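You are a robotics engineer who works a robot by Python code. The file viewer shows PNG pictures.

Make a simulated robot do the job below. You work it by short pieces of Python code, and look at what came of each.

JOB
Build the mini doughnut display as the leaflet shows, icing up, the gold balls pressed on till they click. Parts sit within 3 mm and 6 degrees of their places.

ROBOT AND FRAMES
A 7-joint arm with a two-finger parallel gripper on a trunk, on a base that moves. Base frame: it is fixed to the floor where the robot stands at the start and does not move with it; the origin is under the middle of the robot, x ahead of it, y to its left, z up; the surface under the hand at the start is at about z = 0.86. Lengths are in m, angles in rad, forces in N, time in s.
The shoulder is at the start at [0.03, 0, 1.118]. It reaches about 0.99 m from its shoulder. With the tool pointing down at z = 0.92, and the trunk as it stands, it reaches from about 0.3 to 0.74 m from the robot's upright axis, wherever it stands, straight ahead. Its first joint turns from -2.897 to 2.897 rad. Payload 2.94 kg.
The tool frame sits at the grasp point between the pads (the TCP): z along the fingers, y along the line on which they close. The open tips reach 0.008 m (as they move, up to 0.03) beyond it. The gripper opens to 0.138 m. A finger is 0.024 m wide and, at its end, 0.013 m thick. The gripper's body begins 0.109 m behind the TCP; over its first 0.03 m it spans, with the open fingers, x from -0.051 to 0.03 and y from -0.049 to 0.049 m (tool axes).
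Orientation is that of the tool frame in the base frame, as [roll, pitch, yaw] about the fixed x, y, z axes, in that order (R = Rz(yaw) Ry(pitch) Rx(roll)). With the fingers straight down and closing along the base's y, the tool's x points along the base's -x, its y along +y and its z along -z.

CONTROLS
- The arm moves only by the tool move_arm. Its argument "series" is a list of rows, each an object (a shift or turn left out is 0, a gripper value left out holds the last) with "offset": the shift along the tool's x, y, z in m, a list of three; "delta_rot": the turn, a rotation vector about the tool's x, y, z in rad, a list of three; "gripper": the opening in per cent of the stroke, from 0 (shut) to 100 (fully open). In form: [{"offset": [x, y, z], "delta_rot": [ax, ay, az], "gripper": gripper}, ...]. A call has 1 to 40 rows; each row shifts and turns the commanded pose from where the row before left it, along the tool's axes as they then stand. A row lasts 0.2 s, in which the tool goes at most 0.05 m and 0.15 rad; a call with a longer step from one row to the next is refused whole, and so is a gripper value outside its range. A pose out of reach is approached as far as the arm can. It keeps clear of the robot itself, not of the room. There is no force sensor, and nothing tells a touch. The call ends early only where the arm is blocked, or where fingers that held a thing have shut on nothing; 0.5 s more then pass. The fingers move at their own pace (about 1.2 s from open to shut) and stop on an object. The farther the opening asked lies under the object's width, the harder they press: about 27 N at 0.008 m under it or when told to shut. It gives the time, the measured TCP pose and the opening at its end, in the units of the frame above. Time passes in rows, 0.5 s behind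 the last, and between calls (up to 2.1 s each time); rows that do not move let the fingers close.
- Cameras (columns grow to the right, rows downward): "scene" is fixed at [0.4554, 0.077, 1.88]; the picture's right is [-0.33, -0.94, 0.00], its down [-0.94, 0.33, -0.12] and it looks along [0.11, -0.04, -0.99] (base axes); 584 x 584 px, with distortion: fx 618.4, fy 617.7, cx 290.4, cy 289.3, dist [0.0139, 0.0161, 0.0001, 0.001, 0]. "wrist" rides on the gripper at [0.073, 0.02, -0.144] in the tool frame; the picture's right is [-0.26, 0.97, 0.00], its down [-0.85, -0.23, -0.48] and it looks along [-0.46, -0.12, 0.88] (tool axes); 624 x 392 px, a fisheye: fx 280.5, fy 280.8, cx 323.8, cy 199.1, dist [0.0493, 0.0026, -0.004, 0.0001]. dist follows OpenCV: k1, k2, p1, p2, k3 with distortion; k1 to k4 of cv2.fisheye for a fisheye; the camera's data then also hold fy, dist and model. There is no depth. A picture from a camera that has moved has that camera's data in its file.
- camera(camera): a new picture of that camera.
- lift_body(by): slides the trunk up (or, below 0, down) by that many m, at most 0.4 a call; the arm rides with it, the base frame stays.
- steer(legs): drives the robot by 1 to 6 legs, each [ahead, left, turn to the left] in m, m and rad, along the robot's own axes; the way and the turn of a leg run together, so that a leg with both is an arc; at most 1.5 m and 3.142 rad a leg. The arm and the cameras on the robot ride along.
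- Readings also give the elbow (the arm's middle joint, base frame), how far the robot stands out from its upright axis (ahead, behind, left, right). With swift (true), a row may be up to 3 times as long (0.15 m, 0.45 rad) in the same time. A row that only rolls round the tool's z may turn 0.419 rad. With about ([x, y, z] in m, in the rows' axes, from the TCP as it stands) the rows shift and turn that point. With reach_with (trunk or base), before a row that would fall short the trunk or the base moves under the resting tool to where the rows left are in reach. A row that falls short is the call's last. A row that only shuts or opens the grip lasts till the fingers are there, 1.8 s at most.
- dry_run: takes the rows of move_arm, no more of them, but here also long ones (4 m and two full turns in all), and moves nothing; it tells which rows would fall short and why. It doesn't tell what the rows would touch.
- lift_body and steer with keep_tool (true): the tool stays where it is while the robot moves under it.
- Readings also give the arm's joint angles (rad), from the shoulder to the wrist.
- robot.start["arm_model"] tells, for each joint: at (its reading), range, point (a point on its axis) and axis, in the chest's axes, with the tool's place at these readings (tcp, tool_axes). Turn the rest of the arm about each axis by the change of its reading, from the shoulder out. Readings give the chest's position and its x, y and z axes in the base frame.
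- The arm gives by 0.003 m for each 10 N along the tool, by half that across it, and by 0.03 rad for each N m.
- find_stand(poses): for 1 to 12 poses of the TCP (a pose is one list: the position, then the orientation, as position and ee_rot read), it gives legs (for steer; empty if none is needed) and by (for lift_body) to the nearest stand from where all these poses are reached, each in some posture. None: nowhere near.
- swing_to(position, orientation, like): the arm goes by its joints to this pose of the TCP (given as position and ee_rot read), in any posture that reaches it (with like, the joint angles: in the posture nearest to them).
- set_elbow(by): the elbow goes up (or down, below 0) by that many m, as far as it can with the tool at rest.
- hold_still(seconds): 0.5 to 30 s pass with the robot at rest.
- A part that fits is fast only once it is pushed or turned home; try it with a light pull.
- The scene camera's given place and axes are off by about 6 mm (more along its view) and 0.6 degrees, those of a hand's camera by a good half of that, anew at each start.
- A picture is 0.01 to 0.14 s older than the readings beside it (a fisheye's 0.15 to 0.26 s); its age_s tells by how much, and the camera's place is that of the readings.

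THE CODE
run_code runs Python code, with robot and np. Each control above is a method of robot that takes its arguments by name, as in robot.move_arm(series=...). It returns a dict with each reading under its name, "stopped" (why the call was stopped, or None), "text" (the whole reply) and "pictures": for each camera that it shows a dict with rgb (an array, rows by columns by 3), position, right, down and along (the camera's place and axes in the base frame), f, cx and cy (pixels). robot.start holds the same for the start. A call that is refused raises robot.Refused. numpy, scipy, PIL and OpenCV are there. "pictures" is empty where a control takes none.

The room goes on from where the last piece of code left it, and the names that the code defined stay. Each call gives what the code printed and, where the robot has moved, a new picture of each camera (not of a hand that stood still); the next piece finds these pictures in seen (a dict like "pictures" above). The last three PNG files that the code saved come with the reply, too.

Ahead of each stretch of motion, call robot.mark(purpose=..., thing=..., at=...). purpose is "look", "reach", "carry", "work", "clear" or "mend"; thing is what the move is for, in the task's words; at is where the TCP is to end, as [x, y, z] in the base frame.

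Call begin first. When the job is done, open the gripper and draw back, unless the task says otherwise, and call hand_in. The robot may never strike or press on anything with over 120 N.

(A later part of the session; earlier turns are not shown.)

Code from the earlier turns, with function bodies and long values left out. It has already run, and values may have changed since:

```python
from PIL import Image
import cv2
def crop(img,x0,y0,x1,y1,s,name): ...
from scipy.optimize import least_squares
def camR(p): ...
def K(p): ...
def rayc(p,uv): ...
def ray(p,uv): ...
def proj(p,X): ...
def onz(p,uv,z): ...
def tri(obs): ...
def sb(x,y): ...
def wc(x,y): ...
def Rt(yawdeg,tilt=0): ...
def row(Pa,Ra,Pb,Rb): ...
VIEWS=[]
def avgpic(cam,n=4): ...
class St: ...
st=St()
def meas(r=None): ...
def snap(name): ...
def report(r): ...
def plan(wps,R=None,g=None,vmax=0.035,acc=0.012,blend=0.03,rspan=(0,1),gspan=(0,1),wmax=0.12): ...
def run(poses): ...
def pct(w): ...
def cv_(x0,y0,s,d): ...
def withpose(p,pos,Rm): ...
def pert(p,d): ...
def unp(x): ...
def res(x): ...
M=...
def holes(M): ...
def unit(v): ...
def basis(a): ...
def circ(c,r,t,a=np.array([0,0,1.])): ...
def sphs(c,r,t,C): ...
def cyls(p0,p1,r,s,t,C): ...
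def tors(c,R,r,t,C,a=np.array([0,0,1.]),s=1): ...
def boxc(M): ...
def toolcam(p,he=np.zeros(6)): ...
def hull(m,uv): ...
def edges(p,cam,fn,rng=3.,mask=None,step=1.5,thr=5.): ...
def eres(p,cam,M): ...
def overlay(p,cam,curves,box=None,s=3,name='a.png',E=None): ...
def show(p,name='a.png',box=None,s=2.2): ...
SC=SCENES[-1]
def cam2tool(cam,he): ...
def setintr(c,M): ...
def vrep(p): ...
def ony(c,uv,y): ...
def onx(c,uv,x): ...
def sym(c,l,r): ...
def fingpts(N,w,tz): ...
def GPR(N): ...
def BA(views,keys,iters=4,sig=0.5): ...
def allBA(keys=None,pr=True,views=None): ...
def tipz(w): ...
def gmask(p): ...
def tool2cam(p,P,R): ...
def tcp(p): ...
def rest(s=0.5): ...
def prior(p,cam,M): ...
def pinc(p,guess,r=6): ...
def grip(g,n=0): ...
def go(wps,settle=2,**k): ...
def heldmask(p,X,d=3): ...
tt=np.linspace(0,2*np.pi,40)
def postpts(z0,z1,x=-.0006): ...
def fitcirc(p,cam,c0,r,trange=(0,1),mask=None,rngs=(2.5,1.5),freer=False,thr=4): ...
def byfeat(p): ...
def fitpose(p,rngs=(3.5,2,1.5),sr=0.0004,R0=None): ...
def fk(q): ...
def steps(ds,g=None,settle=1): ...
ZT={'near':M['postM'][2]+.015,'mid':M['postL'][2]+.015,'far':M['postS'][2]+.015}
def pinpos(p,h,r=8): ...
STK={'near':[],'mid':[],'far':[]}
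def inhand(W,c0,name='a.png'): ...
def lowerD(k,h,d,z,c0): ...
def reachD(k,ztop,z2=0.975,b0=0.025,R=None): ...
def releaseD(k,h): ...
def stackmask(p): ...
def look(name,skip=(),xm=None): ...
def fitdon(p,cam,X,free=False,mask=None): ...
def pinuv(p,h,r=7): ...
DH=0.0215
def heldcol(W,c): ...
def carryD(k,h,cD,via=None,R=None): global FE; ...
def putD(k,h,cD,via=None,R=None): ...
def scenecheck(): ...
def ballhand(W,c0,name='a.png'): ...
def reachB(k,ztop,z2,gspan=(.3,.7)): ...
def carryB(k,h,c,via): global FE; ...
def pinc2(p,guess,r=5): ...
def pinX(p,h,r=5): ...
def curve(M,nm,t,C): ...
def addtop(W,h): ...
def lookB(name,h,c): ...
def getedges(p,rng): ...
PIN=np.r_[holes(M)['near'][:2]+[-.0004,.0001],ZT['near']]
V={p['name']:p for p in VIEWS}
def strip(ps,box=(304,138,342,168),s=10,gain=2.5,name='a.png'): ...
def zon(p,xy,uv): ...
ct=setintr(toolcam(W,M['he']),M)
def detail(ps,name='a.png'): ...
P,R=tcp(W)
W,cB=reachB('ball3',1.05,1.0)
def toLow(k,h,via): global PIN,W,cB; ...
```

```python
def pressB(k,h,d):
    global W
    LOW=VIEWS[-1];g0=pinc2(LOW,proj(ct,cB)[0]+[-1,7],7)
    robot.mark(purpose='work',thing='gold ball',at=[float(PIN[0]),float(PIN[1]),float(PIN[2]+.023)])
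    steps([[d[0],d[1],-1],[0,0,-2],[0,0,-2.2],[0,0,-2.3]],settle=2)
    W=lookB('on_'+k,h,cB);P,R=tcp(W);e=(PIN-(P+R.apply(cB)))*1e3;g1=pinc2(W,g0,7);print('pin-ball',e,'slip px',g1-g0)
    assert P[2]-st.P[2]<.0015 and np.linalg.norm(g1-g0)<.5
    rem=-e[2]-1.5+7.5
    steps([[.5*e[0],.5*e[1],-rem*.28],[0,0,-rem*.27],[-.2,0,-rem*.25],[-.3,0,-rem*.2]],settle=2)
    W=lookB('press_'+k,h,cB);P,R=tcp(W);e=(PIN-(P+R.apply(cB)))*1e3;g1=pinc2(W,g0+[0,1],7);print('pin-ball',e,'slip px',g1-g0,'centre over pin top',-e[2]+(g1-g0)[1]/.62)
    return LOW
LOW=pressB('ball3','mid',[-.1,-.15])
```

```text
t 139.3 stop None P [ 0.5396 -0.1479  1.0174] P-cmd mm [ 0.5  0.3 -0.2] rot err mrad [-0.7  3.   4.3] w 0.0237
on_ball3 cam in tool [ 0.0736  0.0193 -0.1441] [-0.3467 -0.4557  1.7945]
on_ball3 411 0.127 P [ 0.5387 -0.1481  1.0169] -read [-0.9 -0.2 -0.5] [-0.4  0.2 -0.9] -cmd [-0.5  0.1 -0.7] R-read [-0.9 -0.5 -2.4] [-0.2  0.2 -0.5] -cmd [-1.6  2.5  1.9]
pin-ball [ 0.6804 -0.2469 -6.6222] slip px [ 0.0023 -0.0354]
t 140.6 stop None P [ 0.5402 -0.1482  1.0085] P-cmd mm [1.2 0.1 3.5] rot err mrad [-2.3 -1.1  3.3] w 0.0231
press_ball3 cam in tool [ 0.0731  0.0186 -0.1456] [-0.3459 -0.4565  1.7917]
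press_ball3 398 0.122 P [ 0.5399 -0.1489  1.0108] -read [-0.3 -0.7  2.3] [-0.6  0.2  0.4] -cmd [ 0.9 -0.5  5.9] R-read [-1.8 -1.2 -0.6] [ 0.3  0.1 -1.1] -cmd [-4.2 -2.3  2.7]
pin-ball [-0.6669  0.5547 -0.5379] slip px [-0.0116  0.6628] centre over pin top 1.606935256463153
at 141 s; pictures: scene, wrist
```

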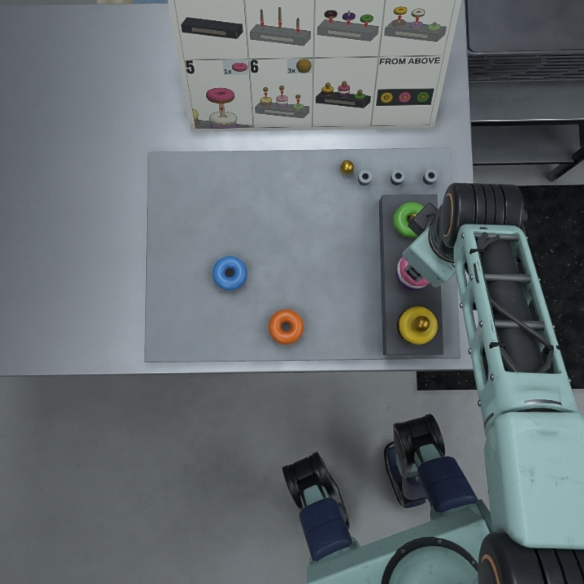

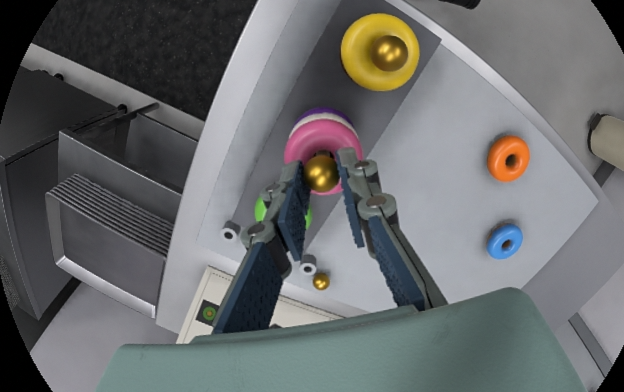

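```python
def pullB(k,h):
    global W,zseat
    P,R=tcp(W);zseat=P[2];up=(P[2]-st.P[2])*1e3+17.3
    steps([[.2,0,up*.25],[.2,0,up*.32],[0,0,up*.27],[0,0,up*.16]],settle=2)
    W=lookB('pull_'+k,h,cB);P,R=tcp(W);print('lift',(P[2]-zseat)*1e3,'pin-ball',(PIN-(P+R.apply(cB)))*1e3)
    strip([LOW,W],box=(304,132,342,168),s=14,gain=1.8,name='b.png');detail([LOW,avgpic('wrist',8)],'c.png')
    overlay(W,W['cam'],[circ(PIN-[0,0,.009],.005,tt),circ(PIN-[0,0,.009],.0034,tt)],(290,125,355,200),12,'a.png')
pullB('ball3','mid')
```

```text
t 141.9 stop None P [ 0.5394 -0.1485  1.03  ] P-cmd mm [ 0.  -0.2  1.9] rot err mrad [-0.3  2.1  1.3] w 0.0231
pull_ball3 cam in tool [ 0.0724  0.0197 -0.1421] [-0.3469 -0.4527  1.7902]
pull_ball3 409 0.136 P [ 0.5394 -0.1478  1.0282] -read [ 0.   0.7 -1.8] [-0.1 -0.1 -0.1] -cmd [0.  0.5 0.1] R-read [-1.3 -0.2  0.5] [-0.9 -1.2 -2.5] -cmd [-1.6  1.8  1.7]
lift 17.39619815142901 pin-ball [ -0.0706  -0.5612 -17.938 ]
at 142 s; pictures: scene, wrist, b.png, c.png, a.png
```

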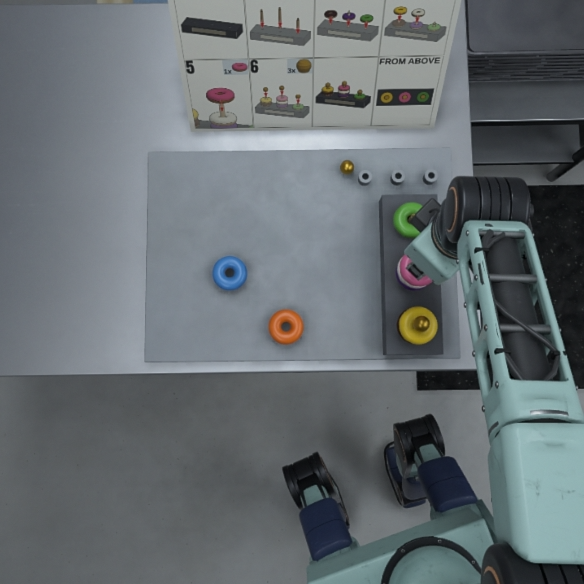

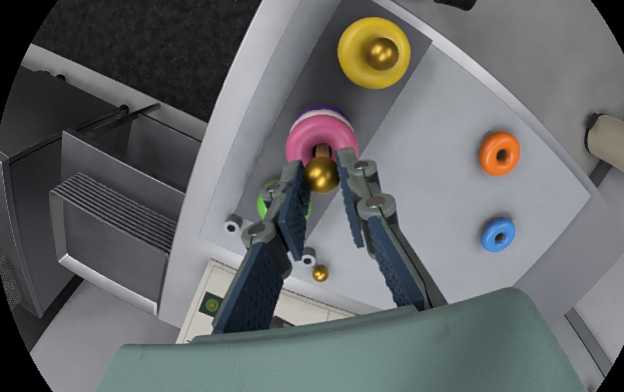

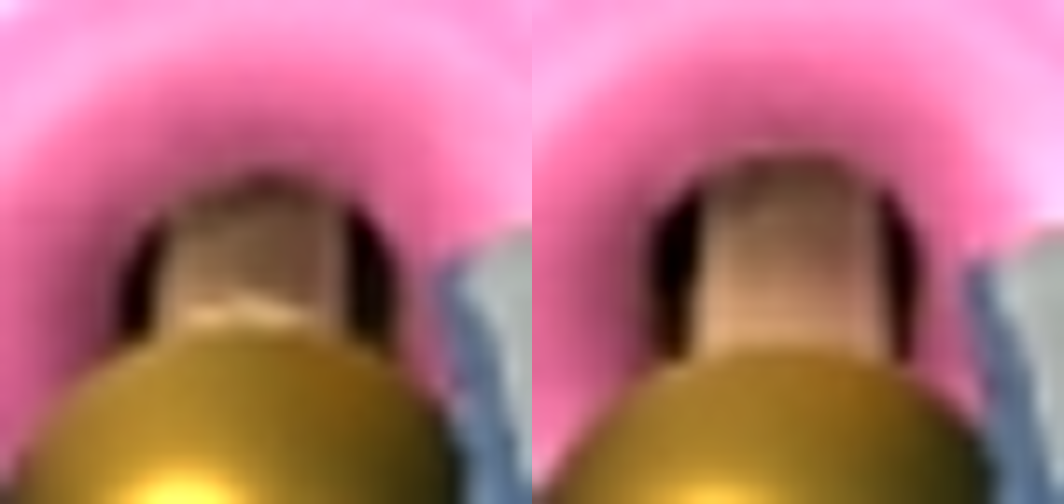

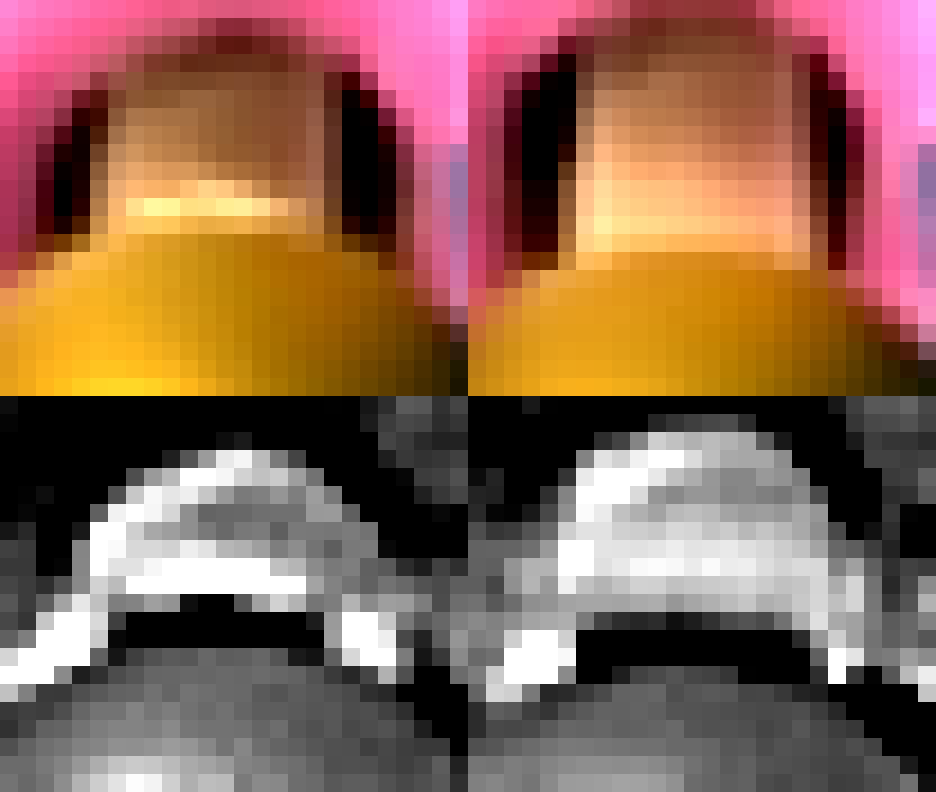

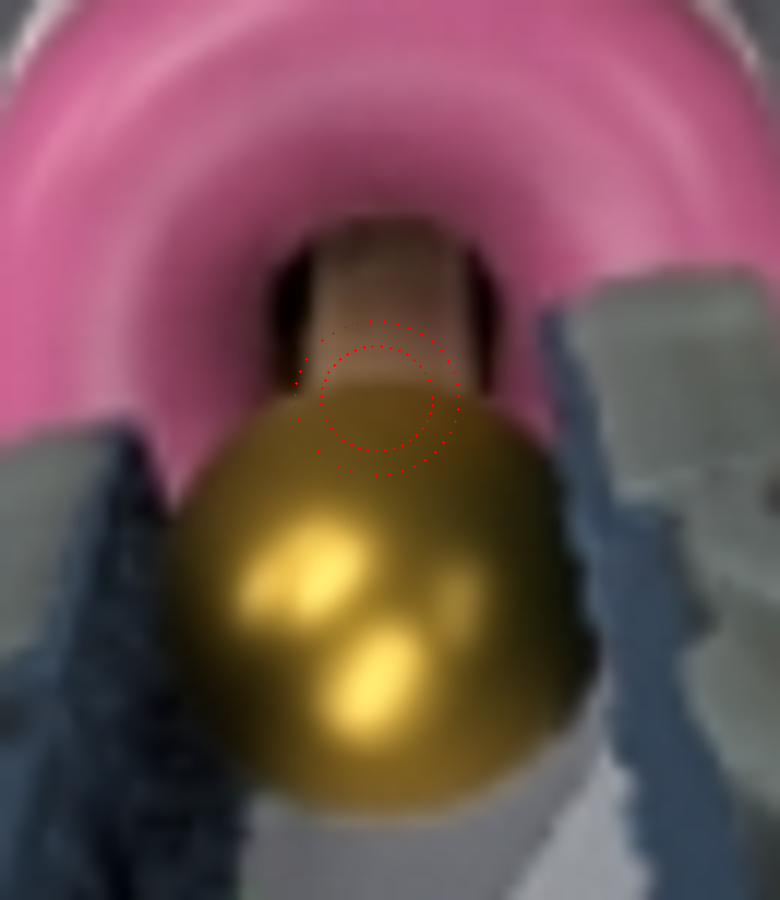

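```python
def seatB(k,h):
    global W
    g0=pinc2(LOW,proj(ct,cB)[0]+[-1,7],7);g1=pinc2(W,g0+[0,1.5],7);sl=(g1-g0)[1]/.62;P,R=tcp(W)
    e=(np.r_[holes(M)[h][:2],PIN[2]]-(P+R.apply(cB)))*1e3;dn=-e[2]+sl-1.6+1.8;print('slip',sl,'down',dn)
    steps([[.6*e[0],.6*e[1],-dn*.27],[0,0,-dn*.38],[0,0,-dn*.24],[0,0,-dn*.11]],settle=2)
    W=lookB('seat_'+k,h,cB);P,R=tcp(W);e=(PIN-(P+R.apply(cB)))*1e3;g1=pinc2(W,g1,7);hh=-e[2]+(g1-g0)[1]/.62;print('pin-ball',e,'centre over pin top',hh)
    assert abs(hh-1.7)<1.5
    robot.mark(purpose='clear',thing='gold ball',at=[float(st.P[0]),float(st.P[1]),float(st.P[2]+.05)])
    grip(pct(0.038))
seatB('ball3','mid')
W,cB=reachB('ball1',1.06,0.995)
ZT['far']=0.9452
show(W,'b.png')
```

```text
slip 2.7931800120524124 down 20.931161695766935
t 143.2 stop None P [ 0.5381 -0.1499  1.0097] P-cmd mm [-1.2 -1.4  2.5] rot err mrad [-2.8 -0.2  4.3] w 0.0231
seat_ball3 cam in tool [ 0.0704  0.0199 -0.1433] [-0.3482 -0.454   1.795 ]
seat_ball3 400 0.113 P [ 0.5394 -0.1488  1.0093] -read [ 1.3  1.1 -0.4] [-0.7 -0.7  0. ] -cmd [ 0.1 -0.3  2.1] R-read [ 0.1 -0.3 -2.4] [-1.1 -0.3 -0.5] -cmd [-2.6 -0.5  1.9]
pin-ball [-0.103   0.5045  1.0243] centre over pin top 1.7226867311830762
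t 144.0 stop None P [ 0.54   -0.1484  1.0072] P-cmd mm [ 0.7  0.1 -0. ] rot err mrad [-3.2  0.7  4.3] w 0.0379
t 147.3 stop None P [ 0.7455 -0.1181  0.9004] P-cmd mm [-0.4 -1.6 -0.8] rot err mrad [-2.8 -0.2  4.3] w 0.0379
at_ball1 cam in tool [ 0.0734  0.0203 -0.1459] [-0.3471 -0.4561  1.7955]
at_ball1 183 0.158 P [ 0.7454 -0.1178  0.9026] -read [-0.1  0.3  2.2] [ 0.6 -0.2  0. ] -cmd [-0.5 -1.4  1.4] R-read [ 1.   0.2 -2. ] [1.2 1.3 0.9] -cmd [-1.8 -0.   2.2]
ball1 in tool [-1.0377  1.0738 22.8079]
ball in hand [-1.1255  1.0608 22.8079 11.7894] 90 px [324.0708 175.5077]
at 147 s; pictures: scene, wrist, a.png, b.png
```

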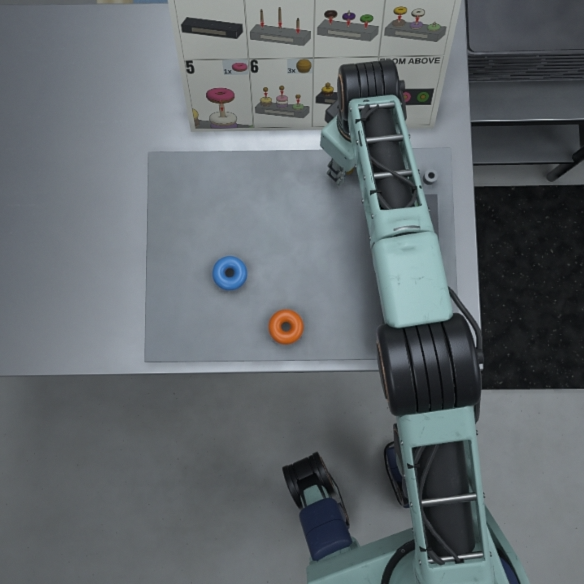

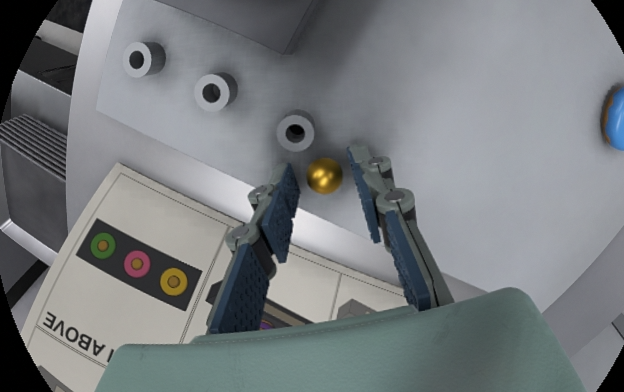

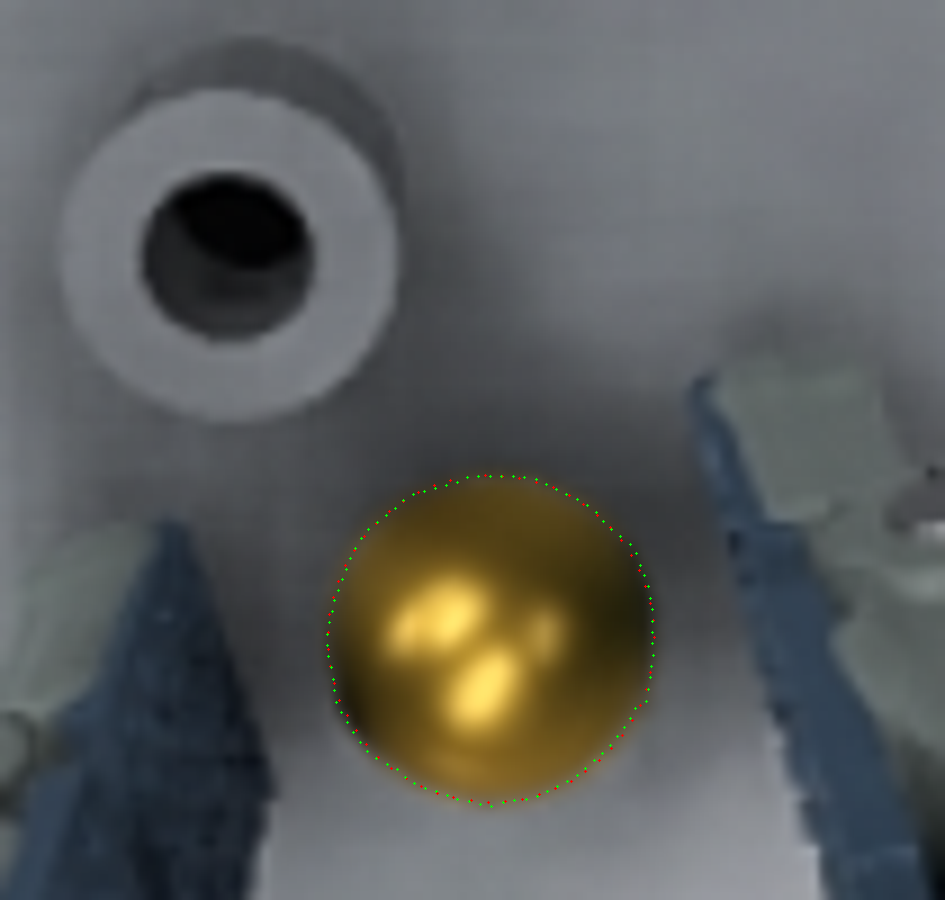

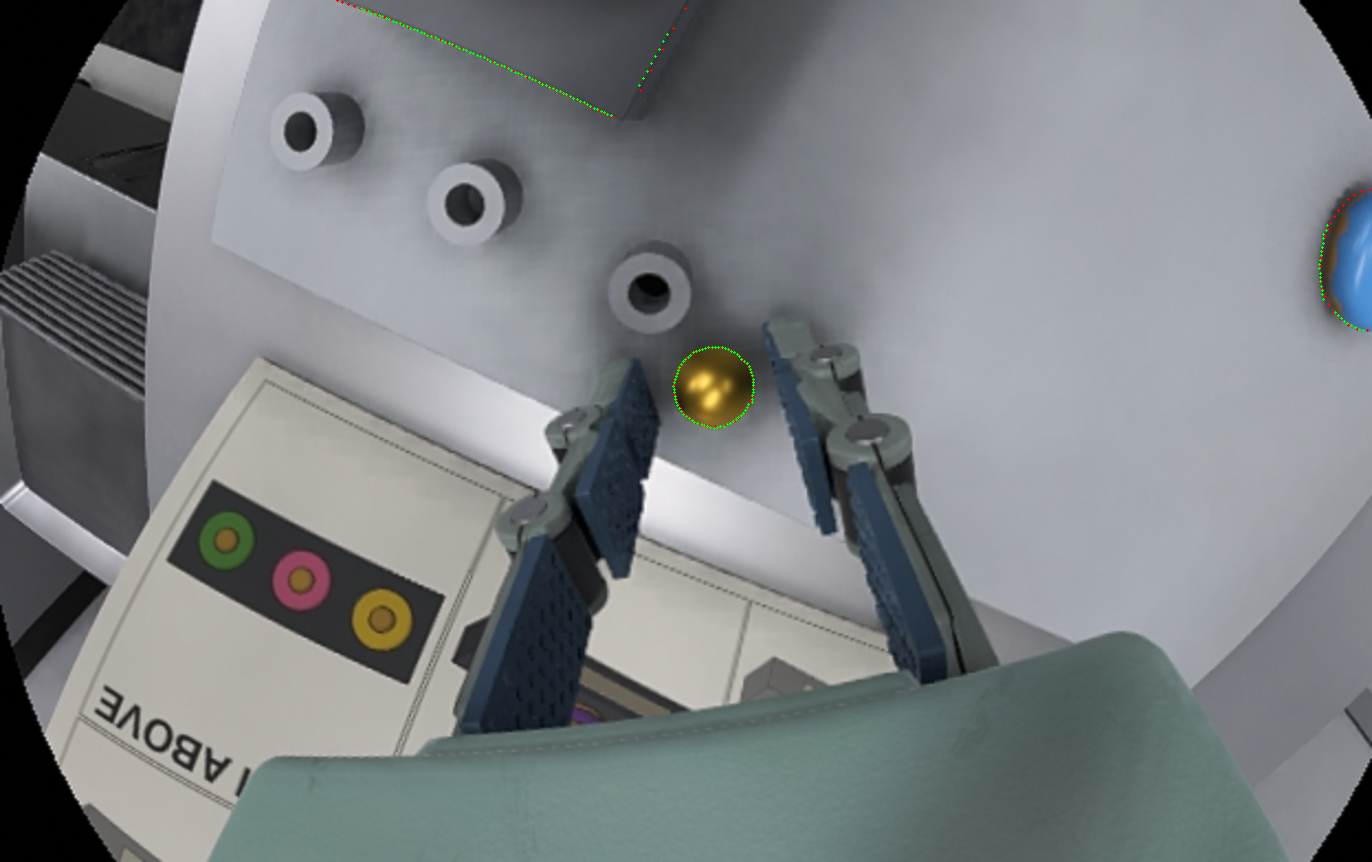

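```python
cB=ballhand(W,np.r_[cB[:2],.0224])
toLow('ball1','far',1.01)
```

```text
ball in hand [-0.9487  1.1077 22.4    11.7615] 90 px [324.0709 175.5079]
t 148.5 stop None P [ 0.7464 -0.1172  0.9014] P-cmd mm [ 0.9 -1.5  0.2] rot err mrad [-2.8 -0.2  4.3] w 0.0231
t 151.3 stop None P [ 0.6171 -0.1768  1.0197] P-cmd mm [-0.3 -0.1  0.8] rot err mrad [1.  1.6 2.3] w 0.0231
high_ball1 cam in tool [ 0.0724  0.0192 -0.1429] [-0.3473 -0.4542  1.7927]
high_ball1 265 0.124 P [ 0.6178 -0.177   1.019 ] -read [ 0.7 -0.2 -0.7] [ 0.2 -0.5  0.2] -cmd [ 0.5 -0.4  0.1] R-read [-0.5  0.5 -0.1] [-0.4  0.5 -0.2] -cmd [0.6 2.1 2.2]
ball in hand [-0.9149 -0.3058 22.4    11.8506] 65 px [321.9582 175.9873]
pin [ 0.6492 -0.4217  0.    ] ball-hole [ 0.5077 -0.6326 88.141 ]
top doughnut [-0.97  0.33] 56.8 53
high_ball1 far pin px [322.3087 150.4818] off [ 0.68 -0.45  0.  ]
pin-ball [  0.175    0.1779 -51.4347]
t 152.8 stop None P [ 0.618  -0.1759  0.9819] P-cmd mm [ 0.5  0.7 -0.1] rot err mrad [1.  1.6 2.3] w 0.0231
low_ball1 cam in tool [ 0.0737  0.0196 -0.1433] [-0.3458 -0.4535  1.7926]
low_ball1 300 0.14 P [ 0.6178 -0.1766  0.9815] -read [-0.2 -0.7 -0.4] [ 0.8 -0.6  0.1] -cmd [ 0.4 -0.  -0.5] R-read [-0.9  0.7 -0. ] [ 0.1 -0.4 -0.4] -cmd [0.1 2.3 2.3]
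ball in hand [-0.7303 -0.5139 22.4    11.7049] 61 px [321.5739 175.8146]
pin-ball [  0.1429  -0.2851 -13.8734] [321.7067 182.3032]
{'e_0': (53, -0.01), 'e_1': (22, -0.06), 'e_2': (33, 0.03), 'blue': (65, 0.05), 'orange': (84, -0.04), 'S_far': (43, 0.01)}
local (array([ 0.15, -0.07]), np.float64(56.9), 43)
at 153 s; pictures: scene, wrist, b.png, a.png
```

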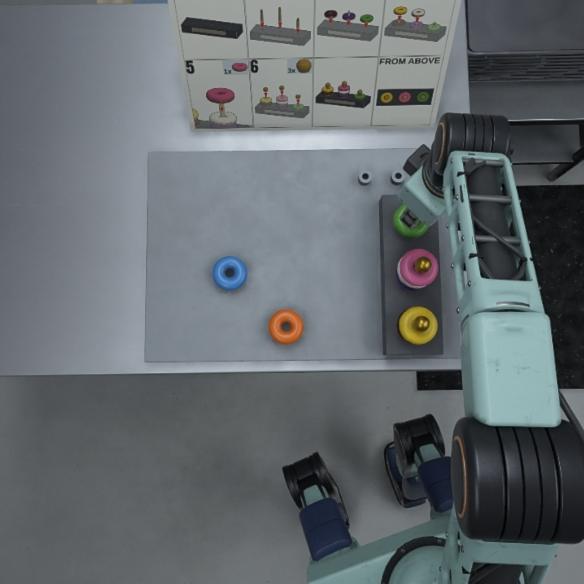

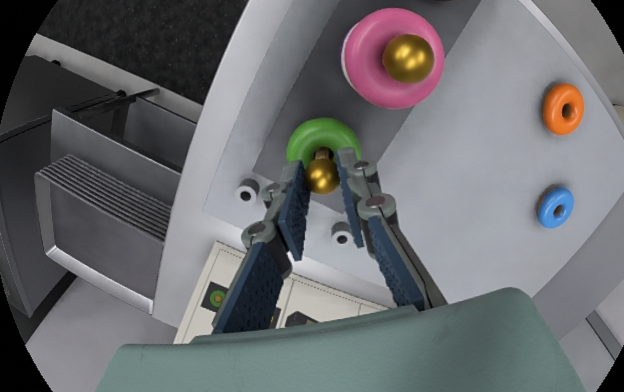

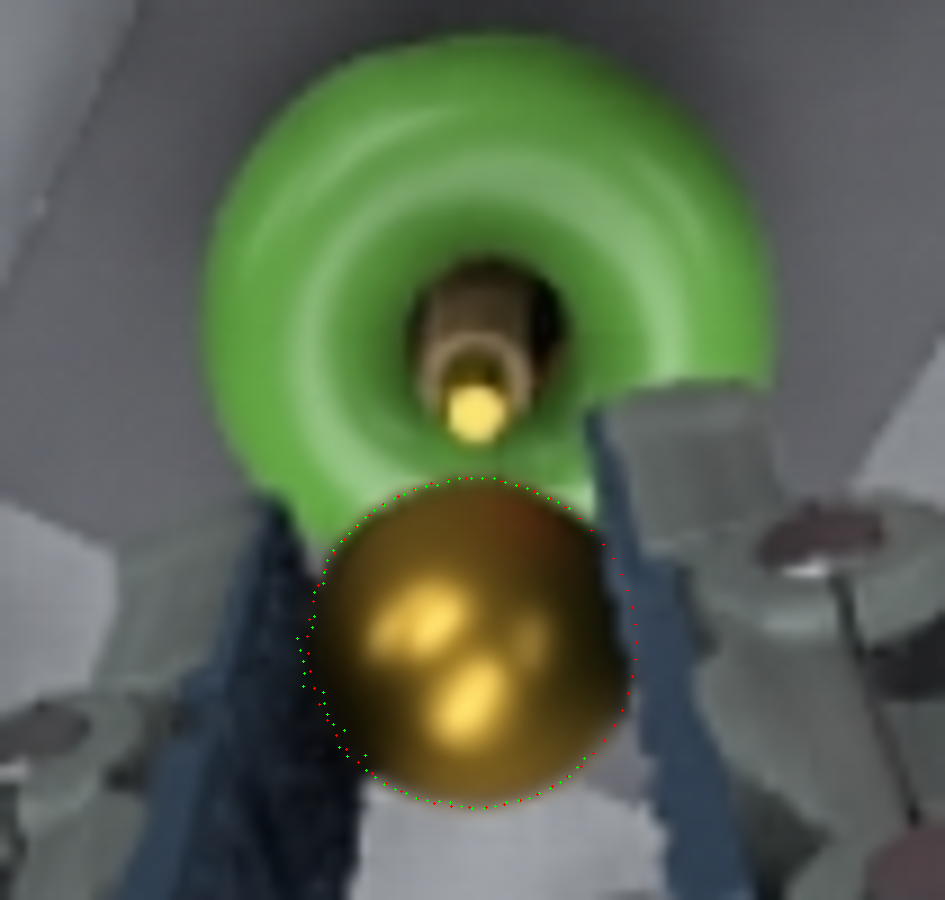

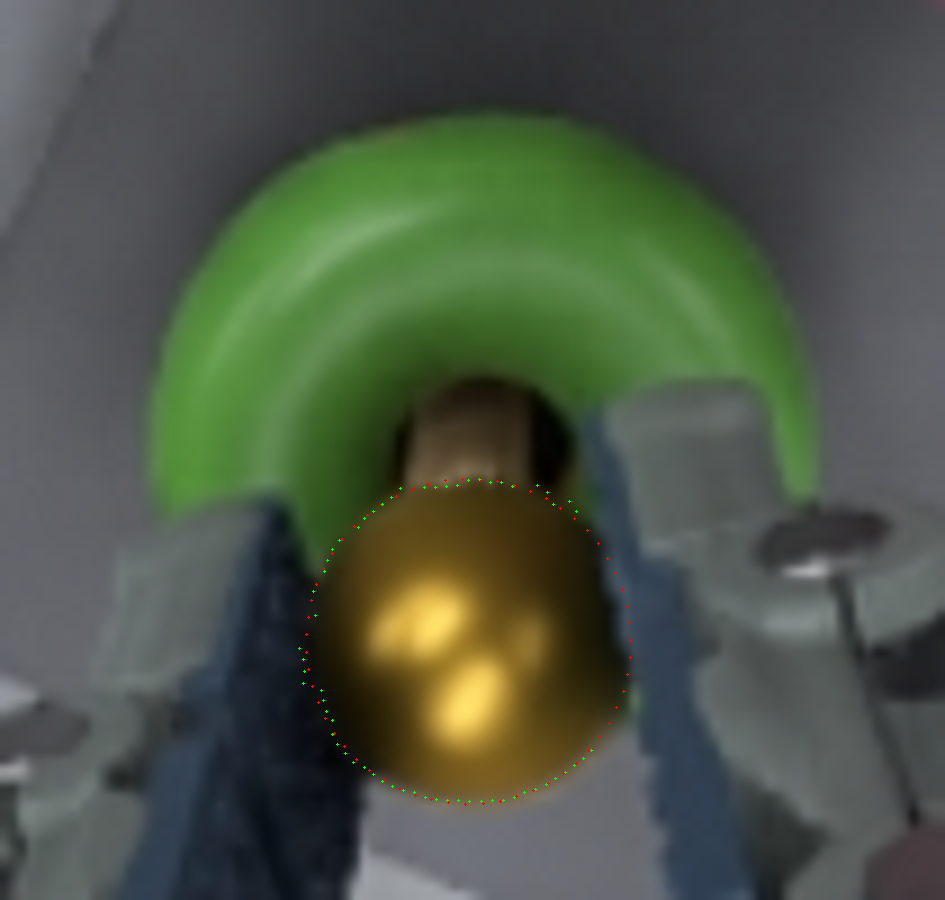

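```python
cB[1]=0
LOW=pressB('ball1','far',[.3,-.5])
pullB('ball1','far')
```

```text
t 154.1 stop None P [ 0.619  -0.1764  0.9747] P-cmd mm [1.2 0.7 0.2] rot err mrad [1.  1.6 2.3] w 0.0231
on_ball1 cam in tool [ 0.0737  0.0191 -0.1443] [-0.3479 -0.4547  1.7928]
on_ball1 297 0.18 P [ 0.6181 -0.1767  0.9748] -read [-0.9 -0.3  0.1] [-0.4  0.  -0.4] -cmd [0.3 0.4 0.4] R-read [-0.6 -0.2 -0.1] [-0.8  0.4 -0.2] -cmd [0.4 1.4 2.2]
pin-ball [ 0.041  -0.4749 -7.2416] slip px [ 0.0083 -0.0007]
t 155.4 stop None P [ 0.6181 -0.1771  0.9663] P-cmd mm [0.8 0.2 5.1] rot err mrad [-3.8 -5.1  2.3] w 0.0229
press_ball1 cam in tool [ 0.0733  0.0189 -0.1442] [-0.349  -0.4523  1.793 ]
press_ball1 287 0.174 P [ 0.6184 -0.1771  0.9675] -read [ 0.3 -0.   1.2] [0.6 0.1 0.8] -cmd [1.1 0.2 6.3] R-read [ 1.1  0.5 -1.2] [-0.8 -0.3 -1.8] -cmd [-2.7 -4.6  1. ]
pin-ball [-0.4789  0.0557  0.0684] slip px [-0.0293  1.0468] centre over pin top 1.620031770717997
t 156.7 stop None P [ 0.6182 -0.1768  0.9847] P-cmd mm [ 0.5  0.5 -0.1] rot err mrad [2.4 3.3 1.3] w 0.0229
pull_ball1 cam in tool [ 0.0723  0.0195 -0.1443] [-0.3449 -0.4551  1.7911]
pull_ball1 299 0.157 P [ 0.619  -0.1772  0.9843] -read [ 0.8 -0.4 -0.4] [ 0.4 -0.7 -0.9] -cmd [ 1.3  0.1 -0.5] R-read [-2.1 -0.4  0.9] [ 0.5 -0.5 -0.5] -cmd [0.3 2.9 2.2]
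lift 16.76890718751689 pin-ball [ -0.8856   0.0147 -16.6952]
at 157 s; pictures: scene, wrist, b.png, c.png, a.png
```

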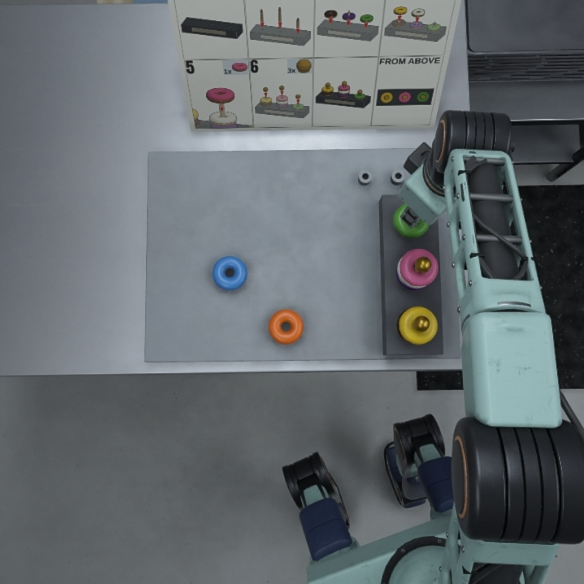

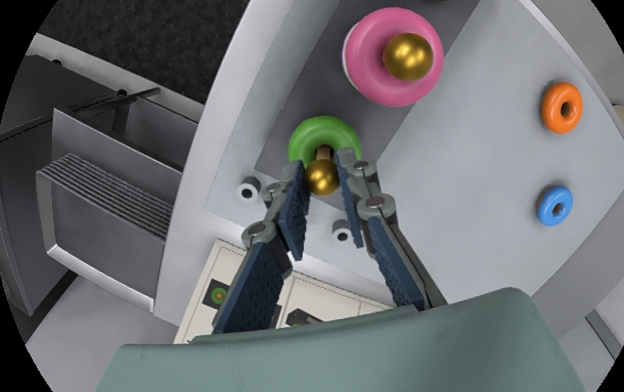

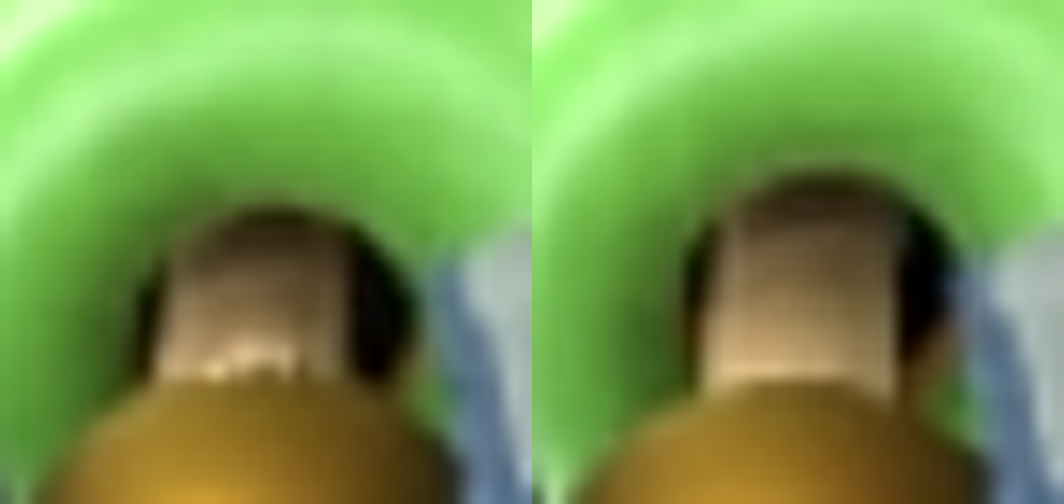

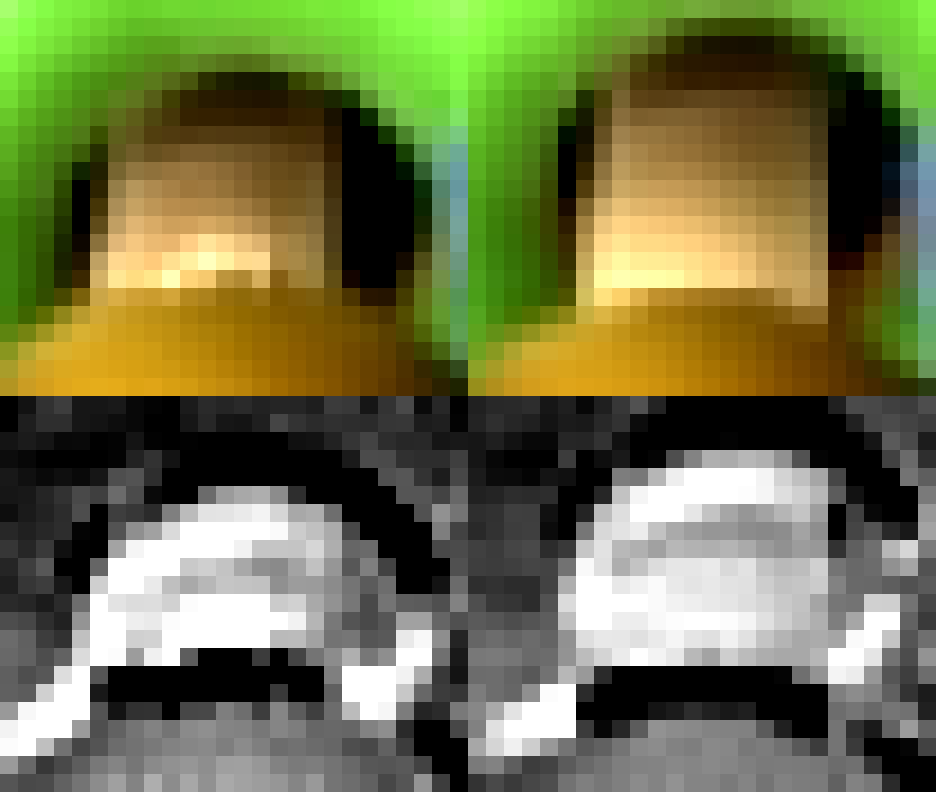

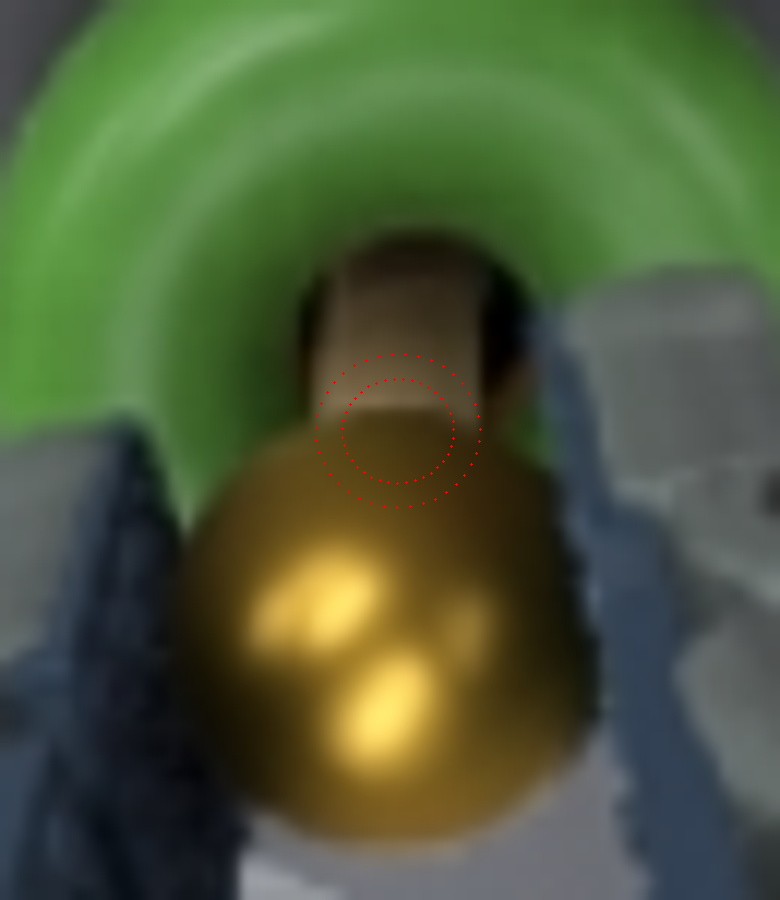

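```python
seatB('ball1','far')
robot.mark(purpose='clear',thing='mini doughnut display',at=[0.55,0.05,1.08])
go([np.r_[st.P[:2],1.06],[0.55,0.05,1.08]],g=100,gspan=(.3,1),blend=0.04,acc=0.009,vmax=0.04)
W=look('final');Sf=scenecheck()
def balledges(p,cam,X,m=None):
    x=np.array(X,float);fn=lambda t,x:sphs(x,M['ball'][1],2*np.pi*t,cam['position'])
    for rng in(2.5,1.3):
        e=edges(p,cam,lambda t:fn(t,x),rng,m,1.0,4)
        x=least_squares(lambda y:np.r_[((proj(cam,fn(e[0],y))-e[1])*e[2]).sum(1)/.2,(y[2]-X[2])/1e-5],x,loss='cauchy',x_scale=1e-3).x
    return x,proj(cam,x)[0]
V={p['name']:p for p in VIEWS}
for h,H in holes(M).items():
    X=np.r_[H[:2],ZT[h]+.0017];vs=[(Sf,SC['cam']),(W,W['cam'])]+([(V['seat_ball3'],V['seat_ball3']['cam'])] if h=='near' else [(V['seat_ball1'],V['seat_ball1']['cam'])] if h=='mid' else [])
    o=[(c,)+balledges(p,c,X) for p,c in vs]
    print(h,'ball',[np.round((x-X)[:2]*1e3,1) for c,x,uv in o],'tri',np.round((tri([(c,uv) for c,x,uv in o])[0]-X)*1e3,1),'top doughnut',fitdon(W,W['cam'],H+[0,0,.011+DH*(len(STK[h])-1)],mask=gmask(W)))
for k in('blue','orange'): print(k,fitdon(Sf,SC['cam'],np.r_[M[k],M['don'][0]]))
uv=proj(W['cam'],holes(M)['mid']+[0,0,.03])[0].astype(int)
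crop(W['rgb'],max(uv[0]-80,0),max(uv[1]-120,0),uv[0]+90,uv[1]+110,5,'a.png')
```

```text
slip 2.0771281491439524 down 18.97230354548775
t 158.0 stop None P [ 0.6173 -0.177   0.9675] P-cmd mm [0.5 0.  1.6] rot err mrad [1.4 0.7 1.3] w 0.0229
seat_ball1 cam in tool [ 0.0732  0.0189 -0.1444] [-0.3473 -0.4531  1.7927]
seat_ball1 279 0.177 P [ 0.6177 -0.1769  0.9672] -read [ 0.4  0.1 -0.3] [ 0.6  0.4 -0.9] -cmd [0.9 0.1 1.4] R-read [-1.2  0.5  0.8] [-1.5 -0.3  0.2] -cmd [0.3 1.2 2. ]
pin-ball [ 0.3922 -0.2224  0.3894] centre over pin top 1.7040289417069028
t 158.6 stop None P [ 0.6171 -0.1761  0.966 ] P-cmd mm [0.3 0.9 0.1] rot err mrad [2.4 3.3 1.3] w 0.0376
t 161.5 stop None P [0.5509 0.0512 1.08  ] P-cmd mm [0.9 1.2 0. ] rot err mrad [-2.8 -0.2  1.3] w 0.1381
final cam in tool [ 0.0718  0.0189 -0.1438] [-0.3479 -0.4547  1.7959]
final 386 0.103 P [0.5504 0.0504 1.0798] -read [-0.5 -0.8 -0.2] [-1.7 -1.  -0.2] -cmd [ 0.4  0.4 -0.2] R-read [-0.6  0.  -2.7] [-1.5  0.3  0.3] -cmd [-3.3 -0.2 -1.4]
scene: near yellow (array([-1.26,  0.34]), np.float64(57.9), 90)
scene: mid pink (array([0.31, 0.33]), np.float64(57.8), 79)
scene: far green (array([-0.51,  0.44]), np.float64(57.3), 76)
near ball [array([-0.5,  0.3]), array([-0.3, -0.4]), array([-0.7,  1.2])] tri [-0.4  0.8  2. ] top doughnut (array([-1.06,  0.36]), np.float64(57.9), 64)
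mid ball [array([ 0.2, -0.9]), array([ 0.4, -1.4]), array([-0. , -0.2])] tri [ 0.1 -0.5  1.1] top doughnut (array([0.51, 0.7 ]), np.float64(57.5), 83)
far ball [array([-0.2, -0.5]), array([-0.6,  0.7])] tri [ 0.3 -0.9 -1.9] top doughnut (array([-0.02,  0.22]), np.float64(57.6), 84)
blue (array([1.5 , 0.17]), np.float64(55.3), 75)
orange (array([ 0.12, -0.05]), np.float64(57.6), 65)
at 162 s; pictures: scene, wrist, c.png, a.png
```

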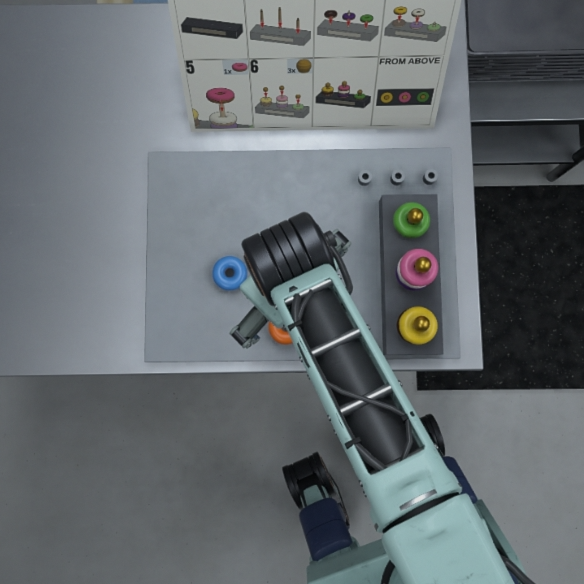

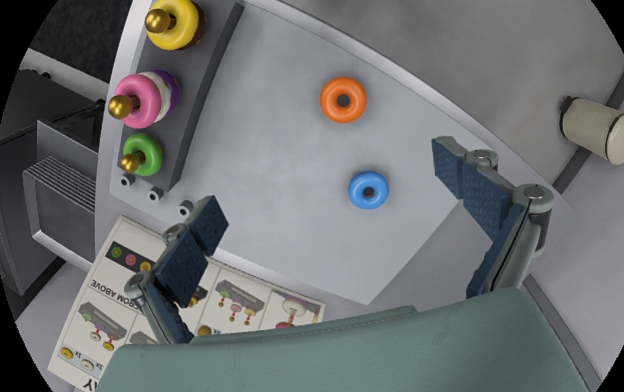

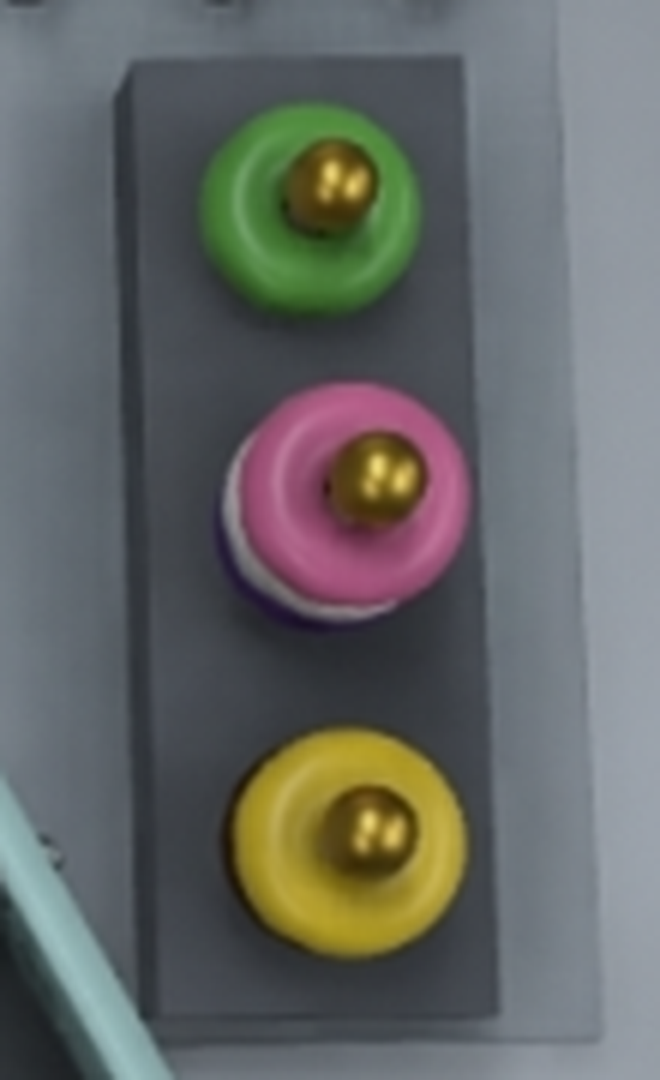

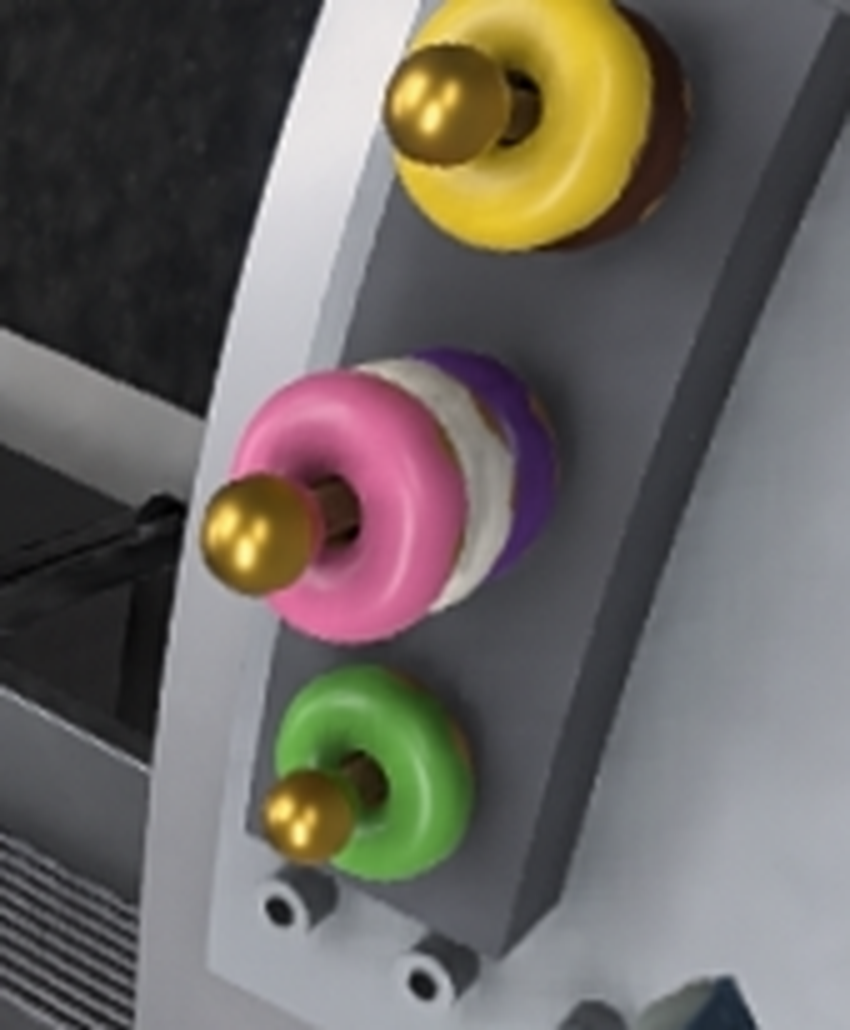

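Request:
hand_in()

```text
Handed in.
```

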